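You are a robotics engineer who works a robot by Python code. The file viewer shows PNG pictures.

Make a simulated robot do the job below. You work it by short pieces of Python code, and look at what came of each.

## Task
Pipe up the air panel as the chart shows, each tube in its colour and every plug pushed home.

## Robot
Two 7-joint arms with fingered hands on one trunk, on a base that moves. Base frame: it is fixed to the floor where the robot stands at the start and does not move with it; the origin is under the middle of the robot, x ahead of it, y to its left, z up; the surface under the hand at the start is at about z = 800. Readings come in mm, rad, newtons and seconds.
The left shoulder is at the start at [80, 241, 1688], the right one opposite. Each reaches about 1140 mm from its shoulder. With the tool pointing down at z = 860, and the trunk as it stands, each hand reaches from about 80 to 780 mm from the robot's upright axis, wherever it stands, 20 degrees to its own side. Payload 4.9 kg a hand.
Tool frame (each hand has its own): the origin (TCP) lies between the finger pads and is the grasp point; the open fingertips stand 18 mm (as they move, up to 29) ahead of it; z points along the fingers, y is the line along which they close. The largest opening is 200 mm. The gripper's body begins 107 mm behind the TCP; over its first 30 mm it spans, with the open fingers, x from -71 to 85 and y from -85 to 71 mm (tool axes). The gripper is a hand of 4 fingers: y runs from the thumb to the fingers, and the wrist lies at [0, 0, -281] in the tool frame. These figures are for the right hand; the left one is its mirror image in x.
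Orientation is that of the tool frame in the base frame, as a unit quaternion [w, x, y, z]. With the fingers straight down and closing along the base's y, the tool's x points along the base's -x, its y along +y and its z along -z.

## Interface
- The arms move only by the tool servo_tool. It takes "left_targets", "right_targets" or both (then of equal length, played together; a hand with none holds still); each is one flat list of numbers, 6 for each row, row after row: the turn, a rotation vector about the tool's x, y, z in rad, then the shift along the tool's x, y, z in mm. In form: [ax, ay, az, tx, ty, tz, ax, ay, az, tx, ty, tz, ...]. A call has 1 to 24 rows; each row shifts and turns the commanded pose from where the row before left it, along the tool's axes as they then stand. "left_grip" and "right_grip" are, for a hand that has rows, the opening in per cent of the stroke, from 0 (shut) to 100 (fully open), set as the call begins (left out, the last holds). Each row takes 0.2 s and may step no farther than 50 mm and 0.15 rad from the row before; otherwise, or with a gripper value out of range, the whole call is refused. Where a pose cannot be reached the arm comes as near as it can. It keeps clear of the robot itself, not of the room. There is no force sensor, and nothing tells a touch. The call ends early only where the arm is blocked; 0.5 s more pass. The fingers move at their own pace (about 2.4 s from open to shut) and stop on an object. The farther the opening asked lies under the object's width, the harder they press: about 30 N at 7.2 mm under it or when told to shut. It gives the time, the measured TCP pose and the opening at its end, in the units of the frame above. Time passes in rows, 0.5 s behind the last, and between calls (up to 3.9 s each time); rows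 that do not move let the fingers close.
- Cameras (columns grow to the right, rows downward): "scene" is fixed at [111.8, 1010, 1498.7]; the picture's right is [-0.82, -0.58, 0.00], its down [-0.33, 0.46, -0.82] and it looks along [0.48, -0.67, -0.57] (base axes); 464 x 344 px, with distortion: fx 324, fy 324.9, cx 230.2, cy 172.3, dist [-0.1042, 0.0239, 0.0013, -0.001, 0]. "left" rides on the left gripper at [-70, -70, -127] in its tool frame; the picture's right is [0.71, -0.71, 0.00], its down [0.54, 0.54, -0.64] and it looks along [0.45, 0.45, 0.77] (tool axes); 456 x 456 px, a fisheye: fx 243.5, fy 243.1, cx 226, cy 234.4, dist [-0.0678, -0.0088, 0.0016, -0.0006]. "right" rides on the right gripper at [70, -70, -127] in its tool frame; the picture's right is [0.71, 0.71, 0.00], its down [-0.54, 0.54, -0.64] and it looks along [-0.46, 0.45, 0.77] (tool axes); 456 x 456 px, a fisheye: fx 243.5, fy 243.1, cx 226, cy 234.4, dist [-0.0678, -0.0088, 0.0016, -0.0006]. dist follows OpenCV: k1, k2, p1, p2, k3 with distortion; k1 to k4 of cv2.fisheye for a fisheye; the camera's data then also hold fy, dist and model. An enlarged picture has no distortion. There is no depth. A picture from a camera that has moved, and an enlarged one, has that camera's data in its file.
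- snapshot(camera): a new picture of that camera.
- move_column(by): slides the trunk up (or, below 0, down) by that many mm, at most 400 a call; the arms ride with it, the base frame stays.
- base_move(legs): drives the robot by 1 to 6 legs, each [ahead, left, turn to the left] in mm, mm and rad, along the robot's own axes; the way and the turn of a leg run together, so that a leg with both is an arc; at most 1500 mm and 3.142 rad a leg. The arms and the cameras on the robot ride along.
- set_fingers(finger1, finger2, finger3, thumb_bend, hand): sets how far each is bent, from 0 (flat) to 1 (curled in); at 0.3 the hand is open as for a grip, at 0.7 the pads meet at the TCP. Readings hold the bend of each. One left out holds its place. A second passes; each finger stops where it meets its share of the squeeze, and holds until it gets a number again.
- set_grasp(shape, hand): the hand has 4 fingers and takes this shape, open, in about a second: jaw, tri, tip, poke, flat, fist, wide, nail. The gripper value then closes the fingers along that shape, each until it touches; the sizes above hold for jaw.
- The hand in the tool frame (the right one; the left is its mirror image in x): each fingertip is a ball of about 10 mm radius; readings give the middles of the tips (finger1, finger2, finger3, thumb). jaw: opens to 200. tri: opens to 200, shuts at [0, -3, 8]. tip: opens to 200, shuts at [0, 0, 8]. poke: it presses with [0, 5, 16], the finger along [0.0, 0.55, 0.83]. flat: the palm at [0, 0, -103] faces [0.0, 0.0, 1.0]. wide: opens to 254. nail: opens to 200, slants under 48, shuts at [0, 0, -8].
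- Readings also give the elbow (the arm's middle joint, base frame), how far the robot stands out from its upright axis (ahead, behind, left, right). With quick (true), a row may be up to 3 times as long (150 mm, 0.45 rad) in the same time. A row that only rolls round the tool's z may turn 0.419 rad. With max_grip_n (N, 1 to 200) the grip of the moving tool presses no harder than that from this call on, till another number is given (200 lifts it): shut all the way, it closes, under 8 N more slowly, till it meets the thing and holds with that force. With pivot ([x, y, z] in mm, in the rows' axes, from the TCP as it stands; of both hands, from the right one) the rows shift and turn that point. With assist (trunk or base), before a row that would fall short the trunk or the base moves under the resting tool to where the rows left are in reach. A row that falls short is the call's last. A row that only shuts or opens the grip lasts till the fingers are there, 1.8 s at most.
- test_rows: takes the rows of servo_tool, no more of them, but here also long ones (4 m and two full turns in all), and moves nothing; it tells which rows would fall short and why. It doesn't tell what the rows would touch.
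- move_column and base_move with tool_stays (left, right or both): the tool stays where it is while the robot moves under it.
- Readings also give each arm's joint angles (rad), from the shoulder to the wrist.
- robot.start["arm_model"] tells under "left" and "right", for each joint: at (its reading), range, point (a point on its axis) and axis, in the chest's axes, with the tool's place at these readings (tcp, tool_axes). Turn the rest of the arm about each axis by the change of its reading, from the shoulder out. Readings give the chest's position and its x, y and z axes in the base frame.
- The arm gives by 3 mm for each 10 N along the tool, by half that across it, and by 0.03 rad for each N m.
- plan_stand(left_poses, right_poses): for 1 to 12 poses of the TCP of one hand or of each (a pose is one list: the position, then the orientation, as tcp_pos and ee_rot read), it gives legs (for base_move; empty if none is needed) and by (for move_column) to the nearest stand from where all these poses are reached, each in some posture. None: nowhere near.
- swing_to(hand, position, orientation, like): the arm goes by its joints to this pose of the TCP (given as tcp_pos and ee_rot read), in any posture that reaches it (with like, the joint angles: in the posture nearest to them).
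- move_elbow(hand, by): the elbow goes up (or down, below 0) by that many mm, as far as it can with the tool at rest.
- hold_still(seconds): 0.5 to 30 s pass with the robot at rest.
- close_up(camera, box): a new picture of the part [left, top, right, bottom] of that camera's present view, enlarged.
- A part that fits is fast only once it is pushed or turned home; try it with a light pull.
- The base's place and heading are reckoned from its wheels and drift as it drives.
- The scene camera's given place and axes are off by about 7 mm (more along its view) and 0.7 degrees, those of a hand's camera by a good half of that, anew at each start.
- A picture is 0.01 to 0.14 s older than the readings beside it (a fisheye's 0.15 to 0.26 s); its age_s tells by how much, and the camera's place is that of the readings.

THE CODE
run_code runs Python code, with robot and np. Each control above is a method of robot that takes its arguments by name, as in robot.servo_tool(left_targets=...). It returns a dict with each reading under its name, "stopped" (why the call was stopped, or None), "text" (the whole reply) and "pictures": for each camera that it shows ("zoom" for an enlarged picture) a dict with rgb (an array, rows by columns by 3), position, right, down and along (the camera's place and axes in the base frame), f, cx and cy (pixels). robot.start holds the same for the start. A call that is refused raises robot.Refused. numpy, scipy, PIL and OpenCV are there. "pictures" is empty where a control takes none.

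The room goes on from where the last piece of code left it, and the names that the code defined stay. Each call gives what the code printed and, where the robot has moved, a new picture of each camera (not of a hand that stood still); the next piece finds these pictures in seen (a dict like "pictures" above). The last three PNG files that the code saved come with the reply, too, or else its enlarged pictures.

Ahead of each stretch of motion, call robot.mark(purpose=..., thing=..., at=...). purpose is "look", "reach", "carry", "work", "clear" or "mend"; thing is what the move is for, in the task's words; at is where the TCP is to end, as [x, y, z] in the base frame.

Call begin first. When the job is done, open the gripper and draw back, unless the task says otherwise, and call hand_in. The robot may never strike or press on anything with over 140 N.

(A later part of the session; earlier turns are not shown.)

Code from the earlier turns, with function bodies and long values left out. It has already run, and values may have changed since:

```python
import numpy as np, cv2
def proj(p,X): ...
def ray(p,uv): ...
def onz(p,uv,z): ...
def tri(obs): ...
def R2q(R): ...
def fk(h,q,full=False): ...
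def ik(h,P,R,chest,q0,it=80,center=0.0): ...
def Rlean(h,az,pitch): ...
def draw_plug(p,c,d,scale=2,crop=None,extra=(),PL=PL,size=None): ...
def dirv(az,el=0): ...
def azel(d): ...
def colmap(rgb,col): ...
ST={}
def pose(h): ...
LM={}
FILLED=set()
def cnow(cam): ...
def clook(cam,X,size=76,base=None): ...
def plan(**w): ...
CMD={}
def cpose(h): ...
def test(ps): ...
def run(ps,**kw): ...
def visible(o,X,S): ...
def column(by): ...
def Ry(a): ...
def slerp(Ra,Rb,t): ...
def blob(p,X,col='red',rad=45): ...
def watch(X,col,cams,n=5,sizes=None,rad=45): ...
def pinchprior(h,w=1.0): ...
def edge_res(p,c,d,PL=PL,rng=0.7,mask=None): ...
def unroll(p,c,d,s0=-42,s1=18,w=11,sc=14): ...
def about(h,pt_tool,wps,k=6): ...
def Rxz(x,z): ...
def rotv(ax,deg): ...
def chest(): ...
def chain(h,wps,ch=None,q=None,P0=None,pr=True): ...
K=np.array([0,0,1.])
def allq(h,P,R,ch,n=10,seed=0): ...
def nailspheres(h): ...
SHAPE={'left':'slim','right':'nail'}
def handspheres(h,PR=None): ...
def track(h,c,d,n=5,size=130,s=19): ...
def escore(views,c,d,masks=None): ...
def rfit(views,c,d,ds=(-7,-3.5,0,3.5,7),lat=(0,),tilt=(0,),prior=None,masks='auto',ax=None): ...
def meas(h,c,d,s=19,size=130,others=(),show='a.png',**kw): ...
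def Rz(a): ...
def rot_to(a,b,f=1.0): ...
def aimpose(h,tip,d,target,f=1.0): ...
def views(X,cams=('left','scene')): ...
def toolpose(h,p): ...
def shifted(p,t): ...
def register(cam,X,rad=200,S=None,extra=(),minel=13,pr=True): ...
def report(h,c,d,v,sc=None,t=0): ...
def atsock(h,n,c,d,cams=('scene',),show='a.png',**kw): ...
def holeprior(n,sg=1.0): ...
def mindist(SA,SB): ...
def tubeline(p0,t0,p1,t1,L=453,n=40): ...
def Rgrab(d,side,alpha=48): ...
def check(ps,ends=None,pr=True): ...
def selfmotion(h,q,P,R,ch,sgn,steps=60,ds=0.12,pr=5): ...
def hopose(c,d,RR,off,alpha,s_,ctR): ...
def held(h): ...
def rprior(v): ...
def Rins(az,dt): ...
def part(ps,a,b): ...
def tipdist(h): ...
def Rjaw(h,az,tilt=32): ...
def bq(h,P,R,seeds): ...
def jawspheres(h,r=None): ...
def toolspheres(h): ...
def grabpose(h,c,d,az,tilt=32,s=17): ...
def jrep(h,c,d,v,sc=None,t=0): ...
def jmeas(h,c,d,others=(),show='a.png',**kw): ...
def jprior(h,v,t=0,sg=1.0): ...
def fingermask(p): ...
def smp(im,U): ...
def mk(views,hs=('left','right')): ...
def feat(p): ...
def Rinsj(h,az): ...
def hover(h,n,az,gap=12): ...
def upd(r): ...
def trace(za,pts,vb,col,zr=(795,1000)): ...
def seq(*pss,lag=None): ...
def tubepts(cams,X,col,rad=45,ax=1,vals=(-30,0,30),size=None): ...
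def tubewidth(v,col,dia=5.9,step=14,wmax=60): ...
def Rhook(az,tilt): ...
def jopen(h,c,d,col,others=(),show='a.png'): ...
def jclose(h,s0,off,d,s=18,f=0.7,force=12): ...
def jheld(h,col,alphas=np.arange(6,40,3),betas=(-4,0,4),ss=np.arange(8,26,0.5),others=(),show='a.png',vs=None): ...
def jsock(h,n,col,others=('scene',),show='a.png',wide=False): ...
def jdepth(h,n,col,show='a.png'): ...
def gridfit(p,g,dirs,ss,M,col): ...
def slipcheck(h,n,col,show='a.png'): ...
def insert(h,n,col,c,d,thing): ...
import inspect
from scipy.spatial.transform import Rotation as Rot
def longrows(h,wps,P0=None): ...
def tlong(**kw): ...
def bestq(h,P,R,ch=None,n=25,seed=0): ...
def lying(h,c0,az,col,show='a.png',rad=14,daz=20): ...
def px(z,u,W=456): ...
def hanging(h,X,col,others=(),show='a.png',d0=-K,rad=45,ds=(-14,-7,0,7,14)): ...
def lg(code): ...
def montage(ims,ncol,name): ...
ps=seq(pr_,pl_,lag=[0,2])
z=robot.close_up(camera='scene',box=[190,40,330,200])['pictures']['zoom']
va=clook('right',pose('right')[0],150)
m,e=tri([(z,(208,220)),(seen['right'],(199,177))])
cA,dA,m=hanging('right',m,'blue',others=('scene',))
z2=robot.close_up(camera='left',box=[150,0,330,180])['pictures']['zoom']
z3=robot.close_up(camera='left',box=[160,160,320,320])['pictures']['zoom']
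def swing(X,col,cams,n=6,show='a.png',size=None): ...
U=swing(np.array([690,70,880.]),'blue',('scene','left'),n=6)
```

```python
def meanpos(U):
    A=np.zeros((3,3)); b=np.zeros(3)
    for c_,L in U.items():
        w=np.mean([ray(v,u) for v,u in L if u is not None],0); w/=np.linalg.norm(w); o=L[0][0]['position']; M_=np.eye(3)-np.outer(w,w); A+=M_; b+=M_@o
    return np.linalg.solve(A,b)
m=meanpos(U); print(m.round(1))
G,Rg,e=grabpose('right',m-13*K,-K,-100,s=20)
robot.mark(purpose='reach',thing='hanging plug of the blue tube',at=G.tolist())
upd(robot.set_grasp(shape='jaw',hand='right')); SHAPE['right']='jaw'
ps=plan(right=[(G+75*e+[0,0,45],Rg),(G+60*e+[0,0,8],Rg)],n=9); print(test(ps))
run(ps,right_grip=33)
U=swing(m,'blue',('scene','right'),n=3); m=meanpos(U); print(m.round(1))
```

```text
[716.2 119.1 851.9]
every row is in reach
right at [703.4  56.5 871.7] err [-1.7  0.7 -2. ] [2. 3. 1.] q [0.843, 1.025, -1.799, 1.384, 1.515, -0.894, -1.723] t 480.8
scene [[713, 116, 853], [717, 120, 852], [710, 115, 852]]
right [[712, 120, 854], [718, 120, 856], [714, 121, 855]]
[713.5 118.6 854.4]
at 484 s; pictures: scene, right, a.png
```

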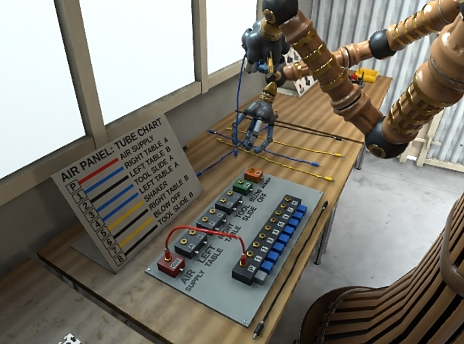

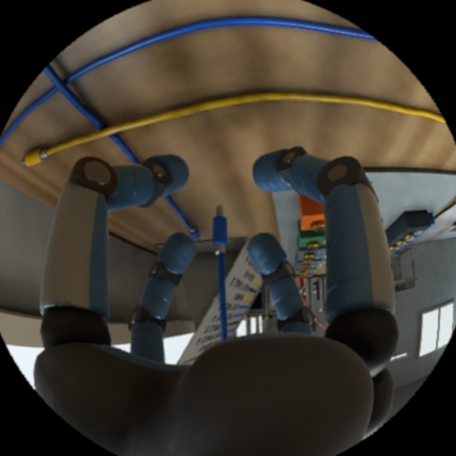

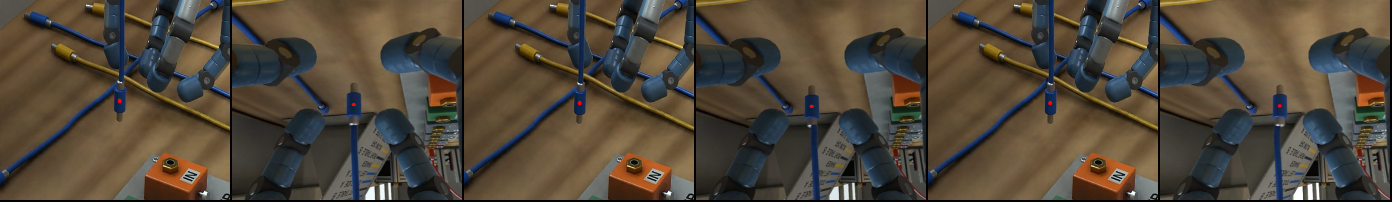

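```python
G,Rg,e=grabpose('right',m-13*K,-K,-100,s=20)
run(plan(right=[(G+25*e,Rg),(G,Rg)],v=16))
cA,dA,s0,off=jopen('right',m-13*K,-K,'blue')
```

```text
right at [710.5 115.3 867.1] err [-2.3  0.9 -1.1] [3. 1. 0.] q [0.731, 1.023, -1.792, 1.351, 1.491, -0.85, -1.639] t 489.9
right plug [714.7 119.2 841.1] (76.4, -87.1) 18.2 | tool [ 4.2 -7.9 24.7] [ 0.34 -0.35  0.87] alpha 29.1 toward -46 | s 19.1 xy [-2.3 -1.2]
   s 18.8 offset(tool) [-2.2 -1.3  0.3]
at 491 s; pictures: scene, right, a.png
```

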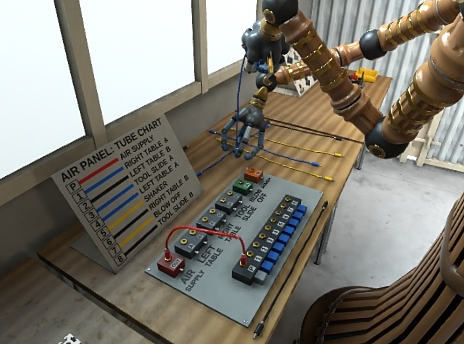

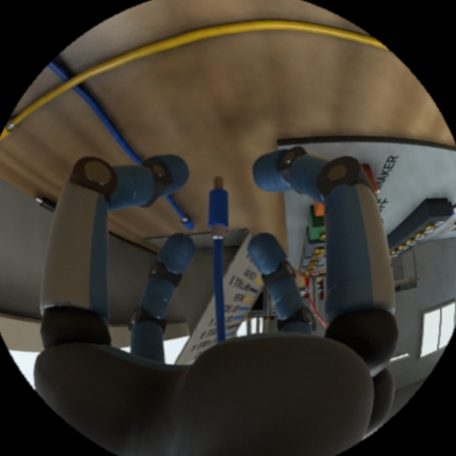

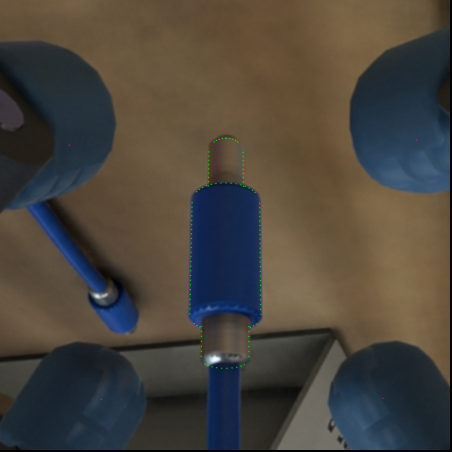

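```python
jclose('right',s0,off,dA,s=19.5)
cA,dA=jheld('right','blue',alphas=np.arange(9,36,3),show='a.png')
cB,dB=jheld('left','blue',alphas=np.arange(4,30,3),show='b.png')
```

```text
right at [712.5 114.8 868. ] err [-2.   0.2 -0.9] [2. 3. 1.] q [0.726, 1.023, -1.789, 1.344, 1.494, -0.852, -1.644] t 496.4
right at [712.7 114.8 868.1] err [-1.8  0.2 -0.8] [2. 3. 1.] q [0.726, 1.023, -1.789, 1.344, 1.494, -0.852, -1.644] t 498.2
[[14.9, 0.0, 8.5], [-0.2, 15.4, 6.4], [-14.5, -0.8, 8.4], [-0.3, -13.3, 7.0]] 11.5
[(1203, 18, 19.7), (1202, 18, 19.7), (1190, 18, 19.6), (1133, 16, 19.8), (958, 6, 15.6)]
right plug [716.  125.  842.8] (80.9, -75.8) 1203 | tool [ 4.4 -4.  26.2] [ 0.22 -0.22  0.95] alpha 17.8 toward -45 | s 19.2 xy [0.2 0.1]
[(1421, 6, 19.7), (1420, 6, 19.7), (1402, 6, 19.7), (1311, 8, 18.8), (1044, 12, 16.3)]
left plug [ 634.3  134.  1203.1] (-49.1, -48.7) 1421 | tool [-1.8 -0.4 26.9] [-0.09 -0.07  0.99] alpha 6.4 toward -143 | s 19.1 xy [-0.1  0.9]
at 505 s; pictures: scene, right, a.png, b.png
```

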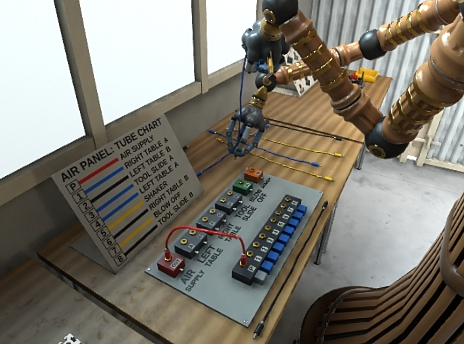

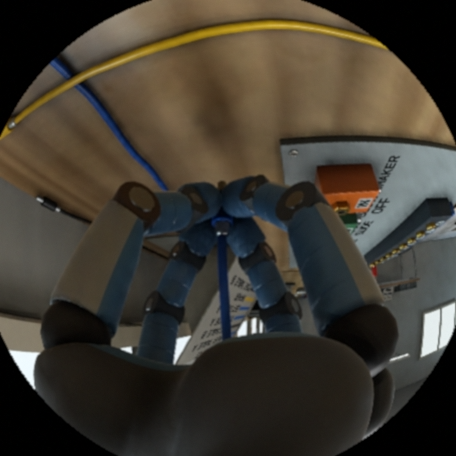

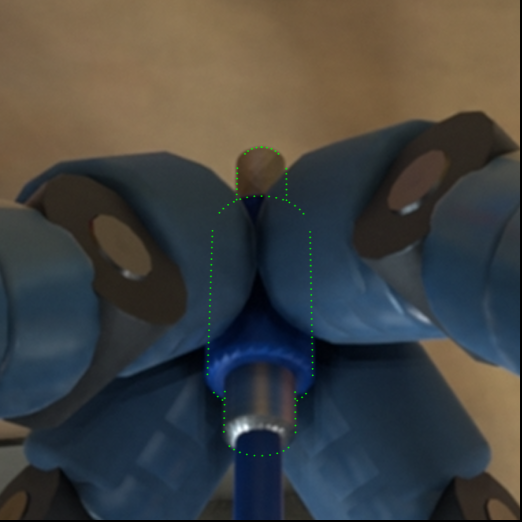

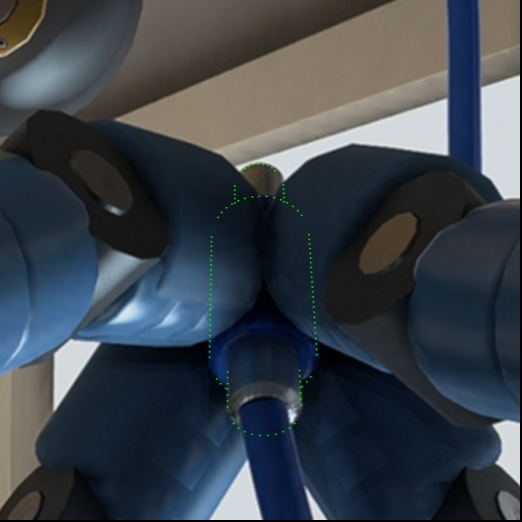

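```python
def carry(nl,nr,azl=178,azr=-100,gap=9,v=36,dl=np.zeros(3),dr=np.zeros(3)):
    Pl,Rl=cpose('left'); Pr,Rr=cpose('right'); Hl,RHl=hover('left',nl,azl,gap); Hr,RHr=hover('right',nr,azr,gap)
    ml=0.45*Pl+0.55*Hl; ml[2]=1075; ml[0]=max(ml[0],500); mr=0.6*Pr+0.4*Hr; mr[2]=935
    pl_=plan(left=[(ml+dl,slerp(Rl,RHl,0.45)),(Hl+[8,-14,85],slerp(Rl,RHl,0.85)),(Hl+[0,0,25],RHl),(Hl,RHl)],v=v)
    n=len(pl_['left'][0])-1
    pr_=plan(right=[(Pr+[-10,15,45],Rr),(mr+dr,slerp(Rr,RHr,0.6)),(Hr+[0,-14,45],RHr),(Hr,RHr)],n=n-1)
    ps=seq(pl_,pr_,lag=[0,1]); print(n,test(ps)); check(ps); print([int(np.linalg.norm(a-b)) for a,b in zip(ps['left'][0],ps['right'][0])]); return ps,Hl,Hr
ps,Hl,Hr=carry('1','RTA'); print(Hl.round(),Hr.round())
```

```text
17 every row is in reach
row, L-R, L-tube, R-tube, chord
0 165 | 1 173 | 2 168 | 3 145 | 4 132 | 5 118 | 6 104 | 7 95 | 8 93 | 9 90 | 10 88 | 11 84 | 12 80 | 13 79 | 14 81 | 15 79 | 16 74 | 17 73
[365, 358, 330, 298, 280, 263, 246, 233, 222, 213, 207, 202, 198, 193, 187, 187, 186, 186]
[401. 505. 893.] [584. 467. 893.]
at 509 s; pictures: scene
```

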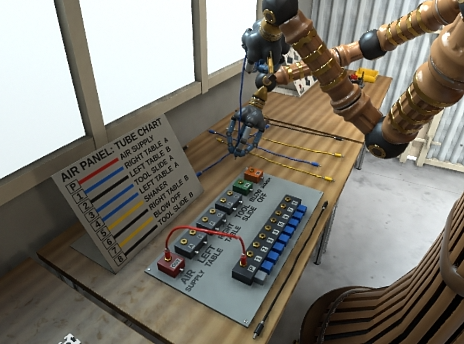

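```python
robot.mark(purpose='carry',thing='blue tube to port 1 and right table A',at=Hl.tolist())
run(ps)
cA,dA,tA,_=jsock('right','RTA','blue',others=(),show='a.png')
cB,dB,tB,_=jsock('left','1','blue',others=(),show='b.png')
```

```text
left at [403.2 506.  898.6] err [1.8 0.8 5.4] [ 2. -0.  1.] q [-1.152, 1.021, 2.236, 2.276, -0.628, -1.47, -2.176] t 517.0
right at [581.4 467.7 891.2] err [-2.3  0.3 -1.9] [1. 2. 2.] q [-0.023, 1.1, -1.723, 1.299, 1.136, -1.002, -0.766] t 517.0
reg right [2.6 0.2 0.4] sd [0.1 0.2 0.2] [('1', 0.2), ('2', 0.2), ('3', 0.1), ('RTA', 0.1), ('RTB', 0.0), ('TSA', 0.4)]
[(1289, 18, 20.1), (1282, 18, 20.1), (1163, 19, 20.1), (1140, 17, 20.0), (1074, 17, 20.2)]
right plug [582.1 471.1 866.1] (-159.7, -88.9) 1289 | tool [ 4.2 -4.3 26.1] [ 0.23 -0.21  0.95] alpha 18.4 toward -42 | s 19.0 xy [-0.3 -0.3]
tip-hole [-4.5  1.1  8.4] (-159.7, -88.9)
reg left [ 0.9 -0.2 -0.4] sd [0.4 0.4 0.5] [('4', 0.1), ('5', 0.1), ('6', 0.1), ('RTA', 0.0)]
[(1194, 4, 19.7), (1174, 4, 20.0), (1127, 3, 20.7), (991, 9, 16.4), (989, 8, 17.0)]
left plug [403.  505.  870.6] (12.6, -88.1) 1194 | tool [-1.1 -0.1 27. ] [-0.06 -0.05  1.  ] alpha 4.3 toward -143 | s 19.1 xy [0.  0.7]
tip-hole [-0.3  0.7 13.8] (12.6, -88.1)
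at 517 s; pictures: scene, right, left, a.png, b.png
```

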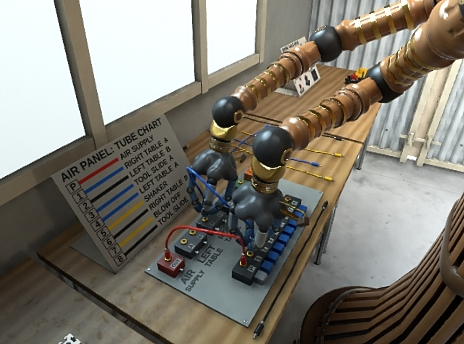

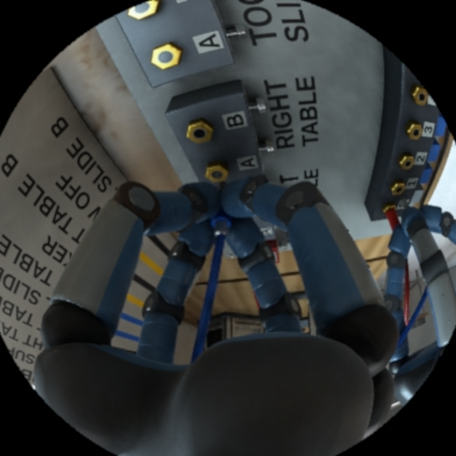

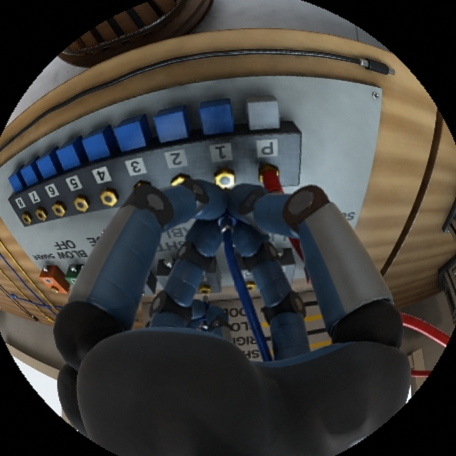

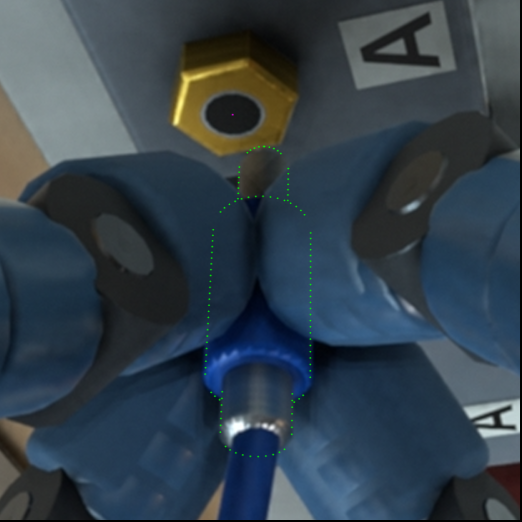

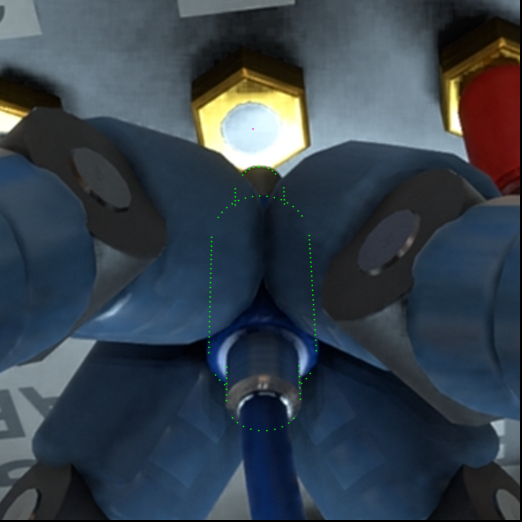

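```python
INS={}
def start2(items,col,thing):
    pls=[]
    for h,n,c,d in items:
        P,R=aimpose(h,c+13*d,d,LM[n]+[0,0,3.0]); INS[h]=[n,P,R]
        P0,R0=cpose(h); pls.append((h,[(P+[0,0,max(0,(P0[2]-P[2]))*0.4],R),(P,R),(P,R),(P-[0,0,4],R),(P-[0,0,9],R)],P0,R0))
    ps={h:(np.array([P0]+[w[0] for w in W]),np.array([R0]+[w[1] for w in W])) for h,W,P0,R0 in pls}
    robot.mark(purpose='work',thing=thing,at=(INS[items[0][0]][1]-[0,0,16]).tolist())
    run(ps); ok=True
    for (h,n,c,d),f in zip(items,('a.png','b.png')):
        z,slip=slipcheck(h,n,col,f); INS[h].append(z)
        if z>-2.0 or slip>2.5: print(h,'NOT IN'); ok=False
    return ok
def push2(hs,col,extra=5):
    ps={}
    for h in hs:
        n,P,R,z=INS[h][:4]; P0,R0=cpose(h); D=13+z+extra
        ps[h]=(np.array([P0,P0]+[P0-[0,0,D*f] for f in(0.1,0.3,0.5,0.7,0.87,1)]),np.array([R0]*8))
    run(ps,max_grip_n=30,**{h+'_grip':0 for h in hs})
    return [jdepth(h,INS[h][0],col,f) for h,f in zip(hs,('a.png','b.png'))]
ok=start2([('left','1',cB,dB),('right','RTA',cA,dA)],'blue','blue tube plugs into port 1 and right table A')
```

```text
left at [405.  505.8 878.9] err [2.1 1.  5.5] [ 2. -5.  0.] q [-1.138, 1.002, 2.238, 2.218, -0.646, -1.454, -2.152] t 518.4
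right at [584.3 466.7 879.8] err [-3.2  0.6  1.2] [ 5.  8. -1.] q [-0.019, 1.082, -1.728, 1.278, 1.117, -0.976, -0.78] t 518.4
no-slip tip-hole [ 1.4 -0.1 -6.4] slip -1.0 arm err [2.1 1.  5.5]
no-slip tip-hole [-0.  -0.8 -4.2] slip 0.0 arm err [-3.2  0.6  1.2]
at 519 s; pictures: scene, right, left, a.png, b.png
```

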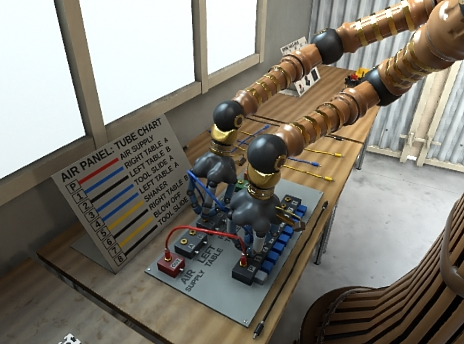

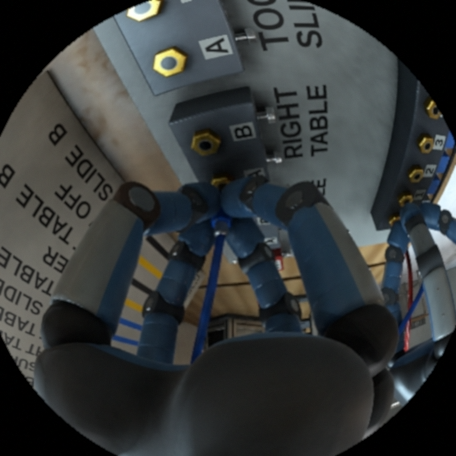

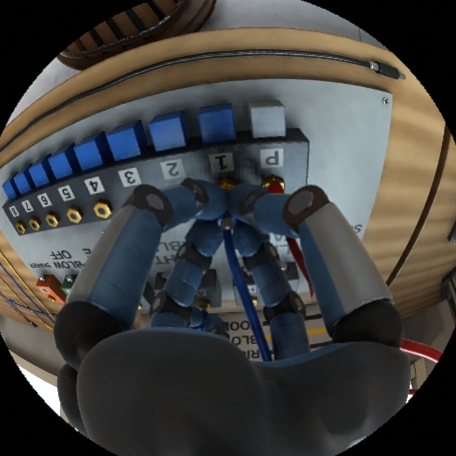

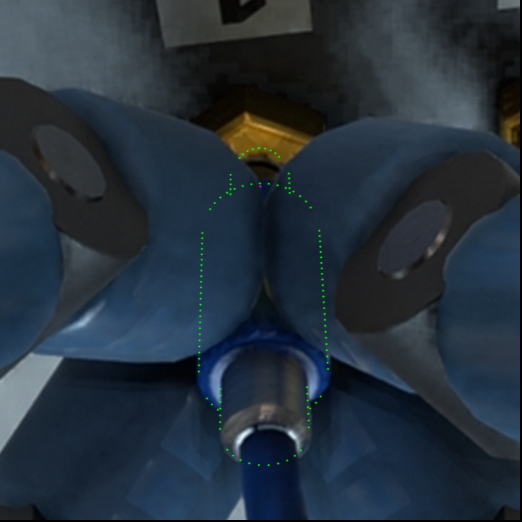

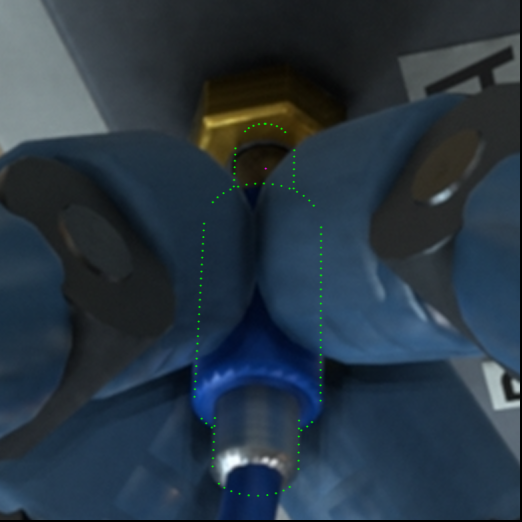

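```python
INS['left'][3]=-5.5
print(push2(('left','right'),'blue'))
```

```text
left at [404.1 506.5 871.3] err [ 1.2  1.7 10.4] [ 2. -3.  3.] q [-1.136, 0.993, 2.243, 2.197, -0.641, -1.443, -2.145] t 520.5
right at [585.1 466.9 871.3] err [-2.4  0.8  6.4] [ 1. -0. -0.] q [-0.033, 1.082, -1.744, 1.253, 1.122, -0.953, -0.784] t 520.5
if no slip: gap -0.4 arm err [ 1.2  1.7 10.4]
seen: gap -1.3 [-0.   0.2] (-91.2, -89.3) 586 s 19.9
if no slip: gap -0.2 arm err [-2.4  0.8  6.4]
seen: gap 0.7 [ 0.2 -0.1] (151.9, -89.4) 689 s 18.2
[np.float64(-1.2547188264082934), np.float64(0.6605297265780337)]
at 520 s; pictures: scene, right, left, a.png, b.png
```

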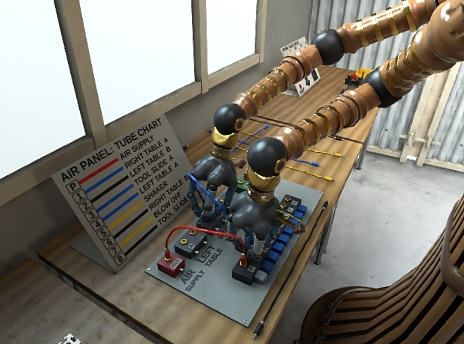

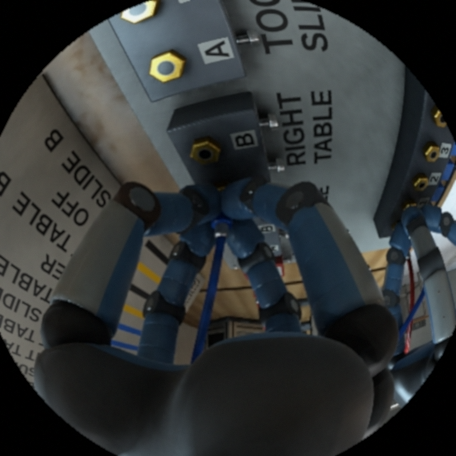

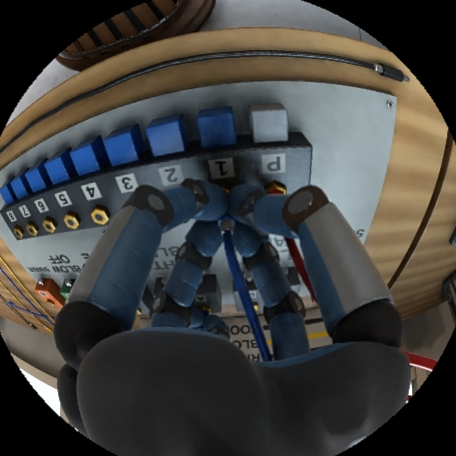

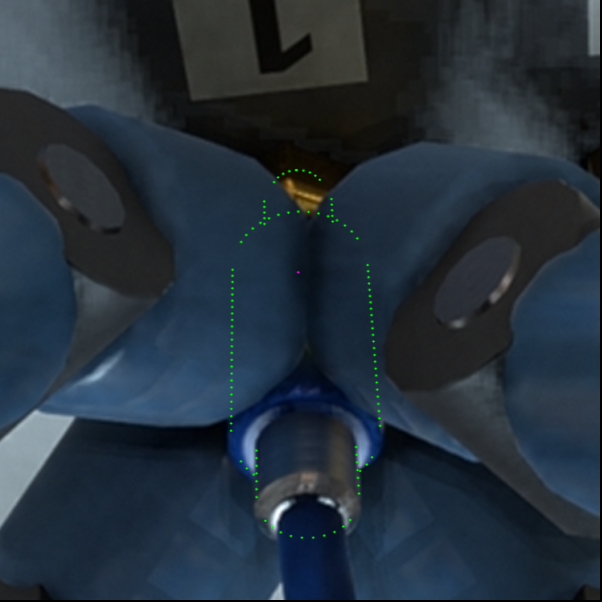

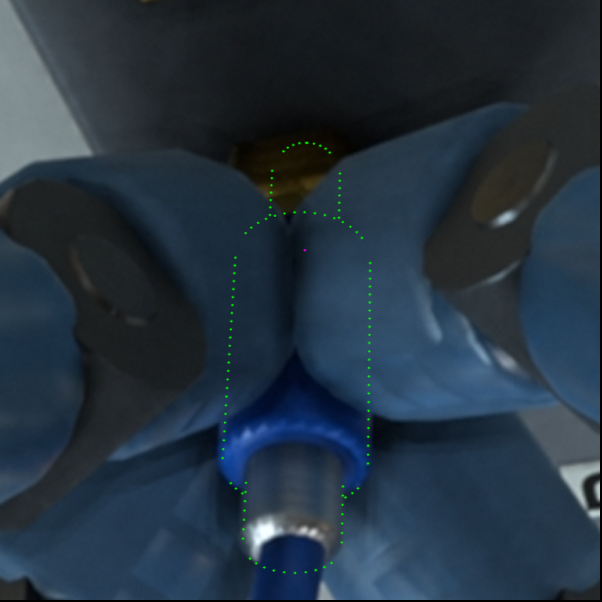

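```python
def release2(ups,thing):
    ps={}
    for h,u in ups.items():
        P0,R0=cpose(h); ps[h]=(np.array([P0,P0+[0,0,u*0.5],P0+[0,0,u]]),np.array([R0]*3))
    robot.mark(purpose='clear',thing=thing,at=(list(ps.values())[0][0][-1]+[0,0,30]).tolist())
    run(ps)
    run({h:(np.array([cpose(h)[0]]*2),np.array([cpose(h)[1]]*2)) for h in ups},**{h+'_grip':16 for h in ups})
def flush(pairs,show='a.png'):
    ims=[]
    for cam,n in pairs:
        t=register(cam,LM[n],pr=False); X=LM[n]+t+[0,0,10]; D=np.linalg.norm(X-cnow(cam)['position'])
        v=clook(cam,X,int(np.clip((324 if cam=='scene' else 243)*70/D,60,150))); ims.append(draw_plug(shifted(v,t),LM[n],-K,3,30,size=340))
    montage(ims,4,show)
release2({'left':6.5,'right':9},'blue tube plugs')
flush([('left','1'),('right','1'),('right','RTA'),('scene','RTA')])
```

```text
left at [404.  505.4 871.7] err [1.1 0.6 4.3] [-2.  1. -0.] q [-1.14, 0.995, 2.243, 2.206, -0.642, -1.45, -2.147] t 521.4
right at [585.5 467.2 871.2] err [-2.   1.1 -2.7] [-5.  4.  2.] q [-0.031, 1.084, -1.742, 1.26, 1.121, -0.963, -0.778] t 521.4
left at [406.  505.8 870.1] err [3.1 1.  2.7] [-0. -4.  3.] q [-1.14, 0.995, 2.244, 2.203, -0.639, -1.445, -2.147] t 522.7
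right at [586.3 465.9 873.5] err [-1.2 -0.2 -0.4] [-1.  4.  0.] q [-0.026, 1.086, -1.742, 1.271, 1.117, -0.963, -0.773] t 522.7
at 523 s; pictures: scene, right, left, a.png
```

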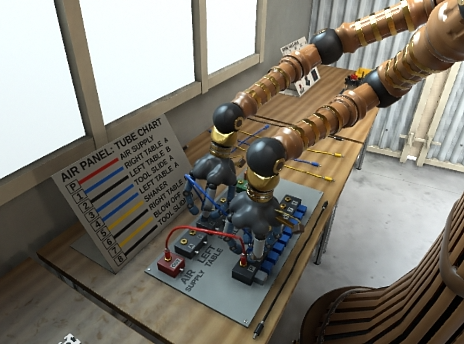

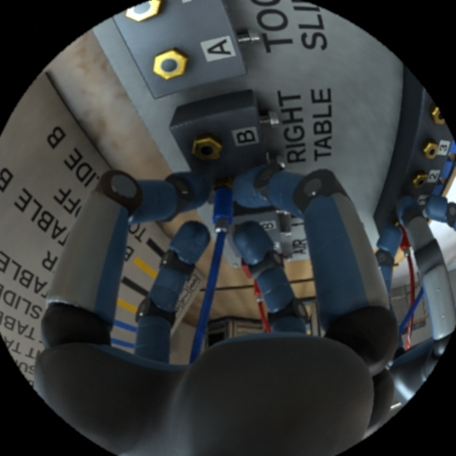

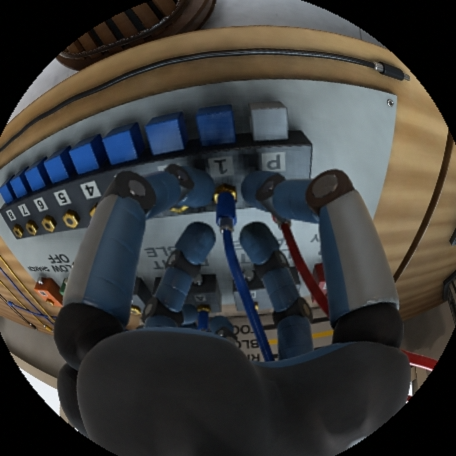

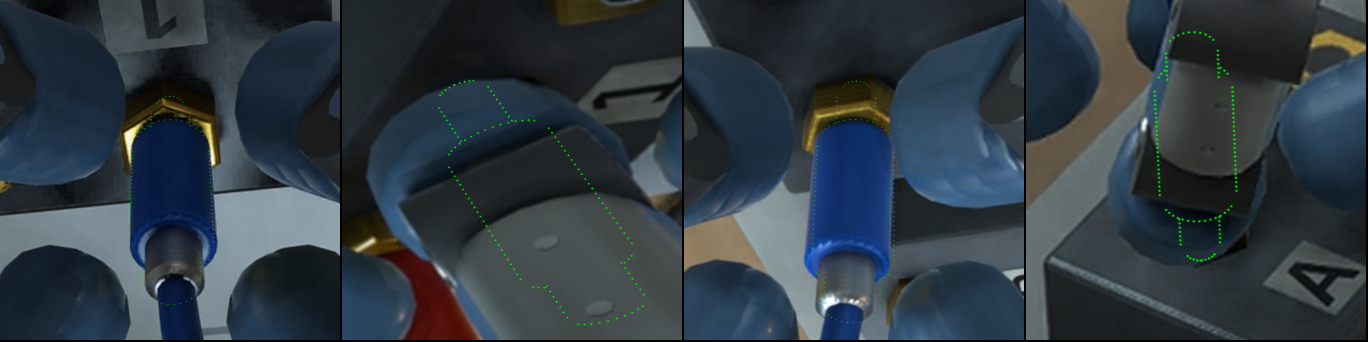

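```python
v=clook('left',LM['1']+[0,0,6],76); v2=clook('right',LM['RTA']+[0,0,6],76)
def crop(v,X,r=110,size=450,gain=1.6):
    u=proj(v,X).round().astype(int); im=cv2.getRectSubPix(v['rgb'],(2*r,2*r),(float(u[0]),float(u[1]))); im=cv2.resize(im,(size,size),interpolation=cv2.INTER_CUBIC)
    return (255*(im/255.)**(1/gain)).astype(np.uint8)
montage([crop(v,LM['1']),crop(v2,LM['RTA'])],2,'a.png')
```

```text
at 523 s; pictures: a.png
```

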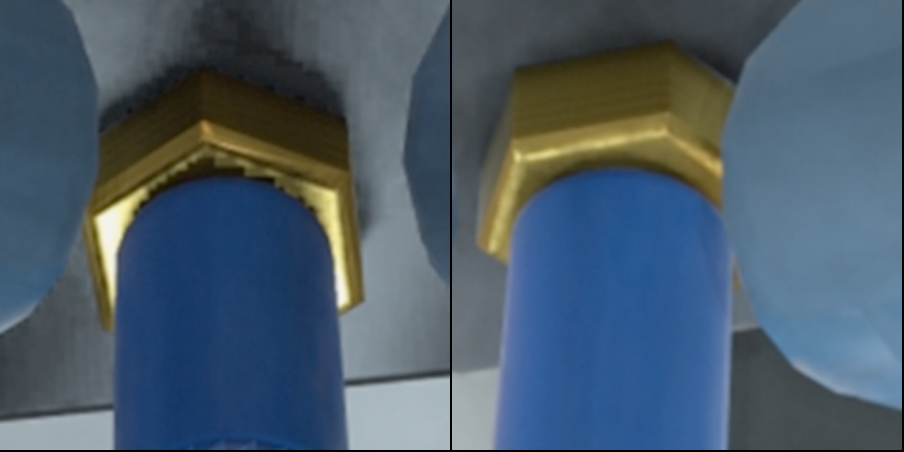

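```python
FILLED|={'1','RTA'}
print(ST['left_elbow'],ST['right_elbow'],fk('left',np.array(ST['left_joint angles']),True)[2].round()+chest().round())
Pl,Rl=cpose('left'); Pr,Rr=cpose('right')
wl=[(Pl+[0,0,32],Rl),(Pl+[-50,0,70],Rl)]
wr_=[(Pr+[0,0,32],Rr),(Pr+[0,0,80]+60*dirv(-100),Rr),(np.array([560,290,1000.]),slerp(Rr,Rlean('right',86,0),0.3)),(np.array([330,157,905.]),Rlean('right',86,0)),(np.array([330,157,801.]),Rlean('right',86,0))]
r=tlong(left=wl); r=tlong(right=wr_)
```

```text
[251.8, 116.9, 1225.7] [458.5, -0.7, 1274.7] [[  67.  431. 1600.]
 [  67.  431. 1490.]
 [ 115.  328. 1417.]
 [ 249.  116. 1225.]
 [ 308.  234. 1181.]
 [ 378.  504. 1153.]
 [ 385.  504. 1084.]]
every row is in reach
left fingertips at the last pose, as now bent (base frame): [[336.0, 488.0, 931.0], [373.0, 487.0, 934.0], [374.0, 524.0, 934.0], [337.0, 525.0, 931.0]]
right hand would fall short: row 4, 5 (row 4: the arm would meet the other arm; short by 106.0 mm and 0.593 rad; another posture of the arm reaches the last pose; with assist the robot looks for a place from which the rows are in reach)
right fingertips at the last pose, as now bent (base frame): [[330.0, 182.0, 793.0], [354.0, 155.0, 793.0], [327.0, 131.0, 793.0], [303.0, 159.0, 793.0]]
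at 523 s; pictures: scene
```

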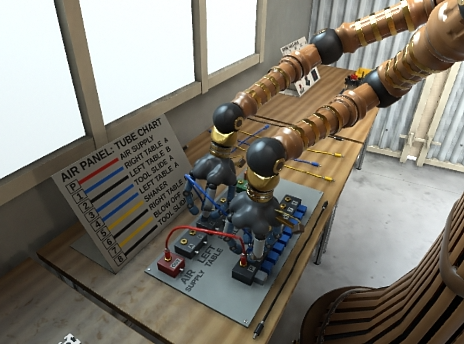

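```python
Pl,Rl=cpose('left'); Pr,Rr=cpose('right')
pl_=plan(left=[(Pl+[0,0,33],Rl),(Pl+[-25,0,58],Rl),(Pl+[-58,-5,72],Rl)],n=8)
pr_=plan(right=[(Pr+[0,0,33],Rr),(Pr+[0,0,62]+30*dirv(-100),Rr),(Pr+[0,0,95]+110*dirv(-100),Rr),(np.array([540,180,1000.]),slerp(Rr,Rlean('right',185,0),0.4))],v=34)
ps=seq(pl_,pr_); print(len(ps['left'][0]),test(ps)); check(ps)
robot.mark(purpose='clear',thing='blue tube plugs',at=(Pl+[-58,-5,72]).tolist())
run(ps)
```

```text
13 every row is in reach
row, L-R, L-tube, R-tube, chord
0 69 | 1 70 | 2 71 | 3 76 | 4 85 | 5 102 | 6 123 | 7 144 | 8 165 | 9 185 | 10 207 | 11 225 | 12 234
left at [345.7 500.7 941.5] err [0.8 0.9 2.1] [ 2. -3.  0.] q [-1.201, 1.045, 2.267, 2.445, -0.644, -1.583, -2.246] t 526.2
right at [539.2 180.2 998.3] err [-0.8  0.2 -1.7] [3. 8. 4.] q [0.635, 1.271, -1.871, 2.014, 1.129, -1.25, -0.515] t 526.2
at 526 s; pictures: scene, right, left
```

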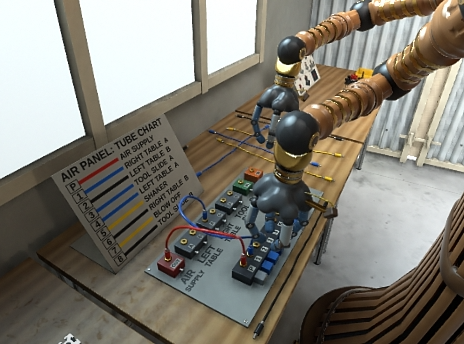

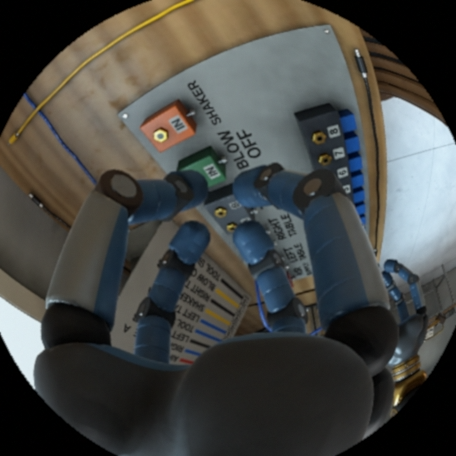

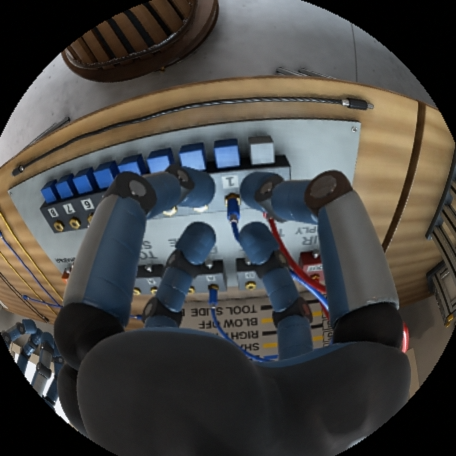

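```python
z1=robot.close_up(camera='scene',box=[150,175,280,285])['pictures']['zoom']; z2=clook('scene',np.array([450,-330,806.]),60)
montage([cv2.resize(z1['rgb'],None,fx=1.4,fy=1.4),z2['rgb']],2,'a.png')
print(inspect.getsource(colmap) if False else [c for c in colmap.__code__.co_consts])
```

```text
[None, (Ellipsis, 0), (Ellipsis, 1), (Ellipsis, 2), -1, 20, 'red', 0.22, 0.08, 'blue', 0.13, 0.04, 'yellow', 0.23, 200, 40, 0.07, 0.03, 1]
at 526 s; pictures: a.png
```

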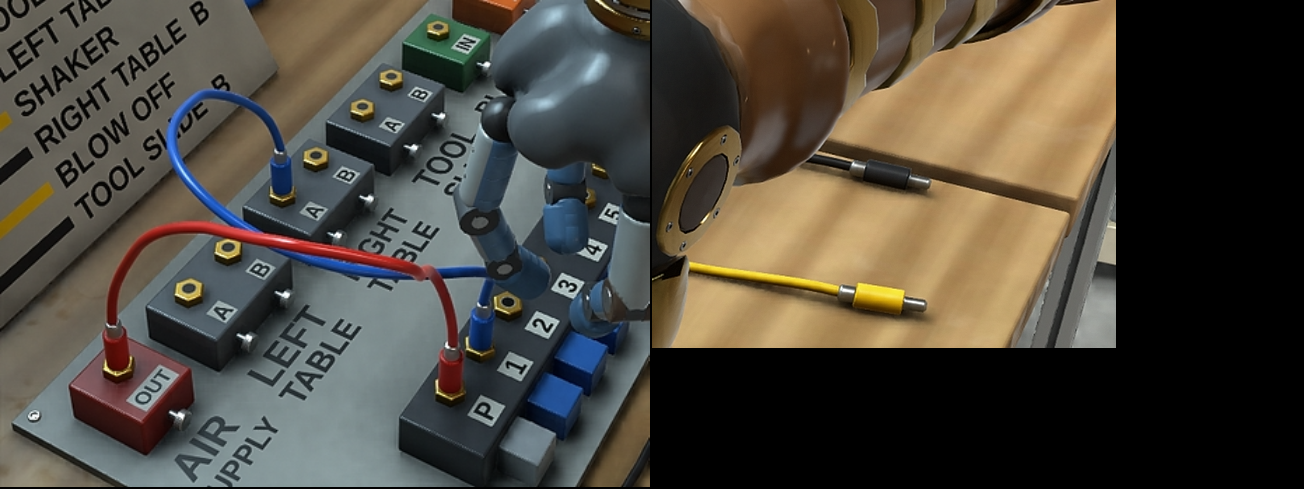

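```python
a=onz(z2,(258,181),805.8); b=onz(z2,(210,170),805.8); d_=(a-b)/np.linalg.norm(a-b); print(a.round(),b.round(),azel(d_))
azp=azel(d_)[0]%360; g=a-13*d_; pre=np.array([g[0],g[1],905.]); Rp=Rlean('right',azp-6,0)
Pl,Rl=cpose('left'); Pr,Rr=cpose('right')
pr_=plan(right=[(np.array([490,-100,985.]),slerp(Rr,Rp,0.7)),(pre,Rp)],v=44)
WAIT=(np.array([570,200,1030.]),Rjaw('left',130,36))
pl_=plan(left=[(np.array([362,420,965.]),Rl),(np.array([450,310,1005.]),slerp(Rl,WAIT[1],0.5)),WAIT],n=len(pr_['right'][0])-2)
ps=seq(pr_,pl_,lag=[0,1]); print(len(ps['left'][0]),test(ps)); check(ps)
```

```text
[ 438. -337.  806.] [ 467. -333.  806.] (-172.7, 0.0)
15 every row is in reach
row, L-R, L-tube, R-tube, chord
0 234 | 1 252 | 2 266 | 3 265 | 4 267 | 5 275 | 6 285 | 7 299 | 8 316 | 9 334 | 10 355 | 11 373 | 12 394 | 13 413 | 14 423
at 526 s; pictures: scene
```

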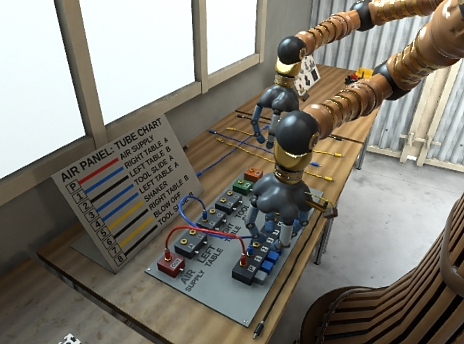

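```python
robot.mark(purpose='reach',thing='black tube plug (port 2 to left table B)',at=[float(g[0]),float(g[1]),801])
upd(robot.set_grasp(shape='nail',hand='right')); SHAPE['right']='nail'
run(ps,right_grip=13,left_grip=31,max_grip_n=12)
cA,dA=lying('right',a,azp,'black'); print(ST['left_elbow'])
```

```text
right at [ 448.1 -332.9  901.5] err [-2.7  2.5 -3.5] [8. 4. 3.] q [1.489, 1.454, -2.215, 1.923, 1.196, -1.023, -1.018] t 530.8
left at [ 571.1  200.3 1033.1] err [1.1 0.3 3.1] [ 3. -2.  2.] q [-1.41, 1.173, 1.948, 2.199, -0.407, -1.637, -2.531] t 530.8
plug [ 441.8 -337.2  805.8] (-171.0, -0.0) 0.97 (117, 118, 0.08)
[169.7, 39.1, 1304.8]
at 531 s; pictures: scene, right, left, a.png
```

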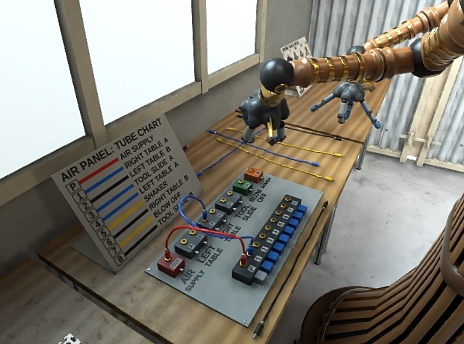

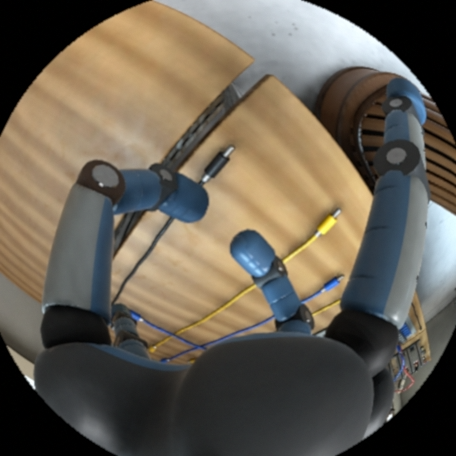

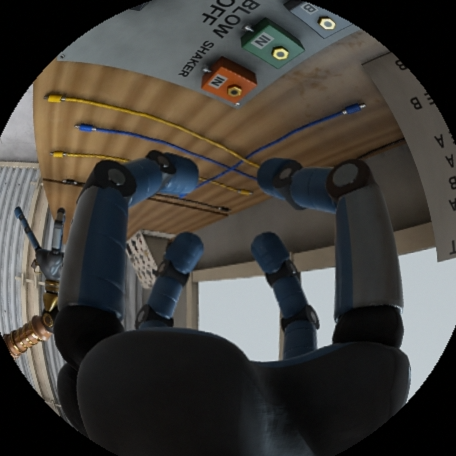

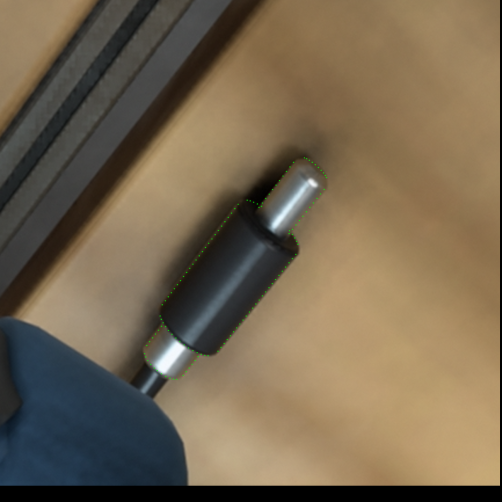

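```python
v=seen['right']; E=[onz(v,u,799) for u in((272,76),(113,262))]; ed=(E[1]-E[0])/np.linalg.norm(E[1]-E[0]); g=cA-13*dA; print(np.round(E),np.cross(ed,g-E[0])[2].round(1))
Wp,WR=np.array([575,90,1020.]),Rjaw('left',125,36)
q,e1,e2=ik('left',Wp,WR,chest(),np.array([0.6,0.8,-1.5,2,0.7,-1.2,-0.5]),it=120,center=0.02); print(q.round(2),e1,(fk('left',q,True)[2][3]+chest()).round())
def quat(R): x,y,z,w=Rot.from_matrix(R).as_quat(); return [float(w),float(x),float(y),float(z)]
robot.mark(purpose='reach',thing='lower plug of the black tube',at=Wp.tolist())
try:
    r=robot.swing_to(hand='left',position=Wp.tolist(),orientation=quat(WR),like=[float(x) for x in q]); upd(r); CMD['left']=None
    print(r['text'][:300]); print(ST['left_joint angles'],ST['left_elbow'],ST['left_tcp_pos'],ST['time'])
except robot.Refused as ex: print('refused',ex)
print(CMD['right'])
```

```text
[[ 354. -371.  799.]
 [ 678. -341.  799.]] 26.4
[ 0.74  0.74 -1.66  2.04  0.61 -1.25 -0.52] 6.068742280425581e-07 [ 315.  595. 1157.]
time: 540.6
left_tcp_pos: [575.6, 90.8, 1018.5]
left_ee_rot: [0.237, 0.947, -0.081, 0.199]
left_gripper_width: 61.8
left_shape: jaw
left_bend: [0.58, 0.58, 0.58, 0.57]
left_fingertips: [[-39.8, 0.3, 9.0], [-0.4, 41.5, 8.0], [41.3, 0.2, 8.3], [-0.1, -39.6, 8.3]]
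left_joint angles: [0.735, 0.717, -1.6
[0.735, 0.717, -1.649, 2.056, 0.595, -1.271, -0.522] [311.9, 596.5, 1148.8] [575.6, 90.8, 1018.5] 540.6
(array([ 450.7745994 , -335.44866146,  905.        ]), array([[-9.99742609e-01, -2.26873336e-02, -7.09870792e-19],
       [-2.26873336e-02,  9.99742609e-01, -1.38867345e-17],
       [ 1.02474106e-18, -1.38670551e-17, -1.00000000e+00]]))
at 541 s; pictures: scene, right, left
```

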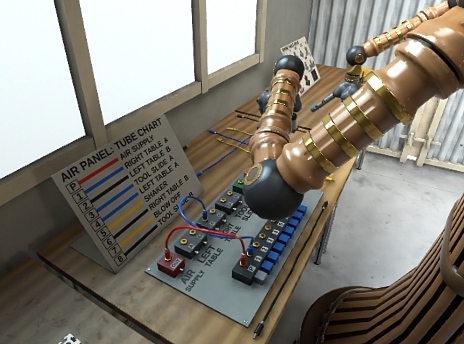

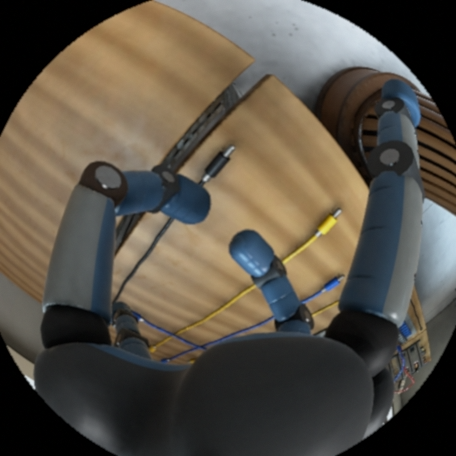

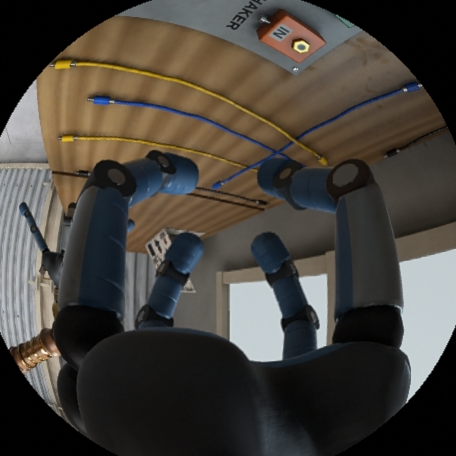

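```python
CMD['left']=(Wp.copy(),WR.copy())
def nailpick(c,d,az,thing,z=801,s=13):
    e_=pose('right')[0]-cpose('right')[0]; g=c-s*d-0.6*e_; g[2]=z-0.5*e_[2]; Rp=Rlean('right',az,0)
    robot.mark(purpose='reach',thing=thing,at=g.tolist())
    run(plan(right=[(g+[0,0,14],Rp),(g,Rp)],v=22))
    run(plan(right=[(g,Rp)],n=1),right_grip=0,max_grip_n=5); print(ST['right_fingertips'],ST['right_gripper_width'])
    robot.mark(purpose='carry',thing=thing,at=(g+[0,0,32]).tolist())
    run(plan(right=[(g+[0,0,32],Rp)],n=4,ease=False)); print(ST['right_fingertips'],ST['right_gripper_width'])
    montage([clook('right',pose('right')[0],90)['rgb']],1,'a.png')
nailpick(cA,dA,182,'black tube plug (port 2 to left table B)')
```

```text
right at [ 454.8 -335.9  802.3] err [-1.2  0.7 -0.6] [-0.  2.  1.] q [1.433, 1.299, -2.297, 1.709, 1.115, -0.93, -1.075] t 542.2
right at [ 454.7 -336.1  802.1] err [-1.3  0.5 -0.8] [-0.  2.  1.] q [1.433, 1.299, -2.299, 1.709, 1.114, -0.929, -1.073] t 542.9
[[141.2, 0.2, -10.1], [-0.2, 15.9, -8.1], [-144.5, -0.5, -12.2], [0.6, -15.0, -7.8]] 12.5
right at [ 453.7 -336.   834.5] err [-2.3  0.6 -0.4] [-0.  2.  1.] q [1.452, 1.347, -2.272, 1.782, 1.131, -0.965, -1.054] t 544.2
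[[129.7, 0.2, -1.1], [-0.1, 13.8, -9.0], [-125.9, 0.0, 3.0], [0.6, -15.0, -7.8]] 10.9
at 545 s; pictures: scene, right, a.png
```

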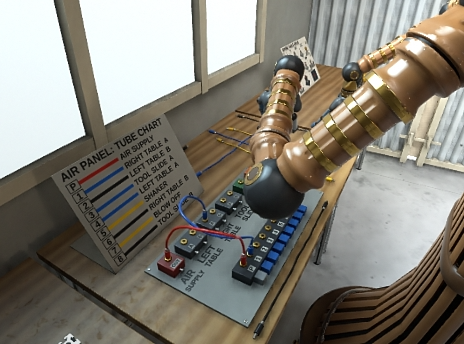

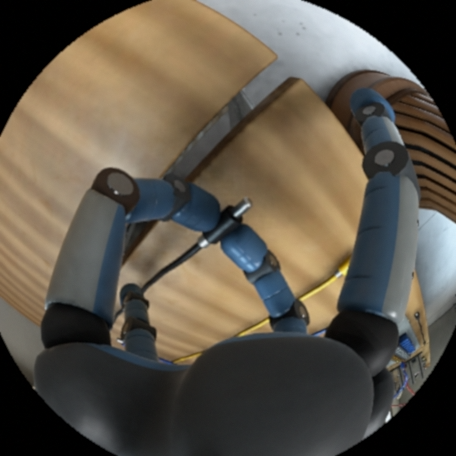

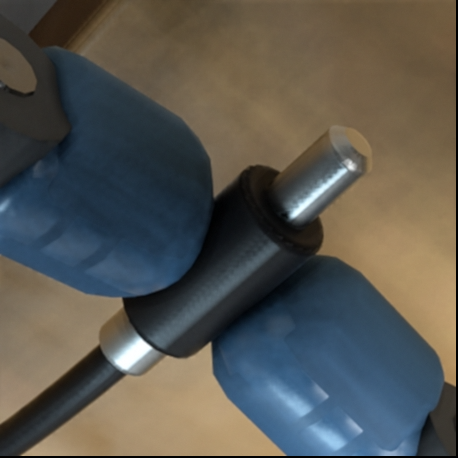

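```python
def hoist(wps,Re,thing,left=None,v=40,top=1375):
    P,R=cpose('right'); n=len(wps); L=np.cumsum([np.linalg.norm(b-a) for a,b in zip([P]+wps[:-1],wps)]); fr=np.clip(L/L[-1]*1.12,0,1)
    pr_=plan(right=[(w,slerp(R,Re,f)) for w,f in zip(wps,fr)],v=v); ps=pr_ if left is None else seq(pr_,plan(left=left,n=len(pr_['right'][0])-3),lag=[0,2])
    t=test(ps); print(len(ps['right'][0]),t); check(ps); assert t.startswith('every')
    robot.mark(purpose='carry',thing=thing,at=[float(wps[-1][0]),float(wps[-1][1]),top])
    run(ps,right_grip=0,max_grip_n=10); print(ST['right_gripper_width'])
    W=wps[-1]; zs=[z for z in(1310,1316,1320,1323,1326,1328.5,1331,1334,1339,1348,1360,1370) if W[2]<z<top]+[top]
    run({'right':(np.array([W]+[[W[0],W[1],z] for z in zs]),np.array([Re]*(len(zs)+1)))}); print(ST['right_gripper_width'])
hoist([np.array([500,-300,960.]),np.array([580,-210,1130.]),np.array([650,-100,1305.])],Rlean('right',85,-62),'black tube')
va=clook('right',pose('right')[0],90); vb=clook('left',np.array([652,-98,872.]),76); montage([va['rgb'],vb['rgb']],2,'a.png')
```

```text
19 every row is in reach
row, L-R, L-tube, R-tube, chord
0 320 | 1 314 | 2 307 | 3 299 | 4 288 | 5 279 | 6 272 | 7 268 | 8 242 | 9 220 | 10 205 | 11 198 | 12 201 | 13 214 | 14 225 | 15 238 | 16 243 | 17 232 | 18 228
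right at [ 650.8 -101.5 1304.9] err [ 0.8 -1.5 -0.1] [-2.  9.  0.] q [1.295, 1.445, -1.552, 1.695, 2.461, -1.169, 0.278] t 548.9
9.5
right at [ 650.7 -101.3 1372.2] err [ 0.7 -1.3 -2.8] [2. 3. 2.] q [1.292, 1.478, -1.452, 1.705, 2.478, -1.211, 0.363] t 552.6
9.5
at 554 s; pictures: scene, right, a.png
```

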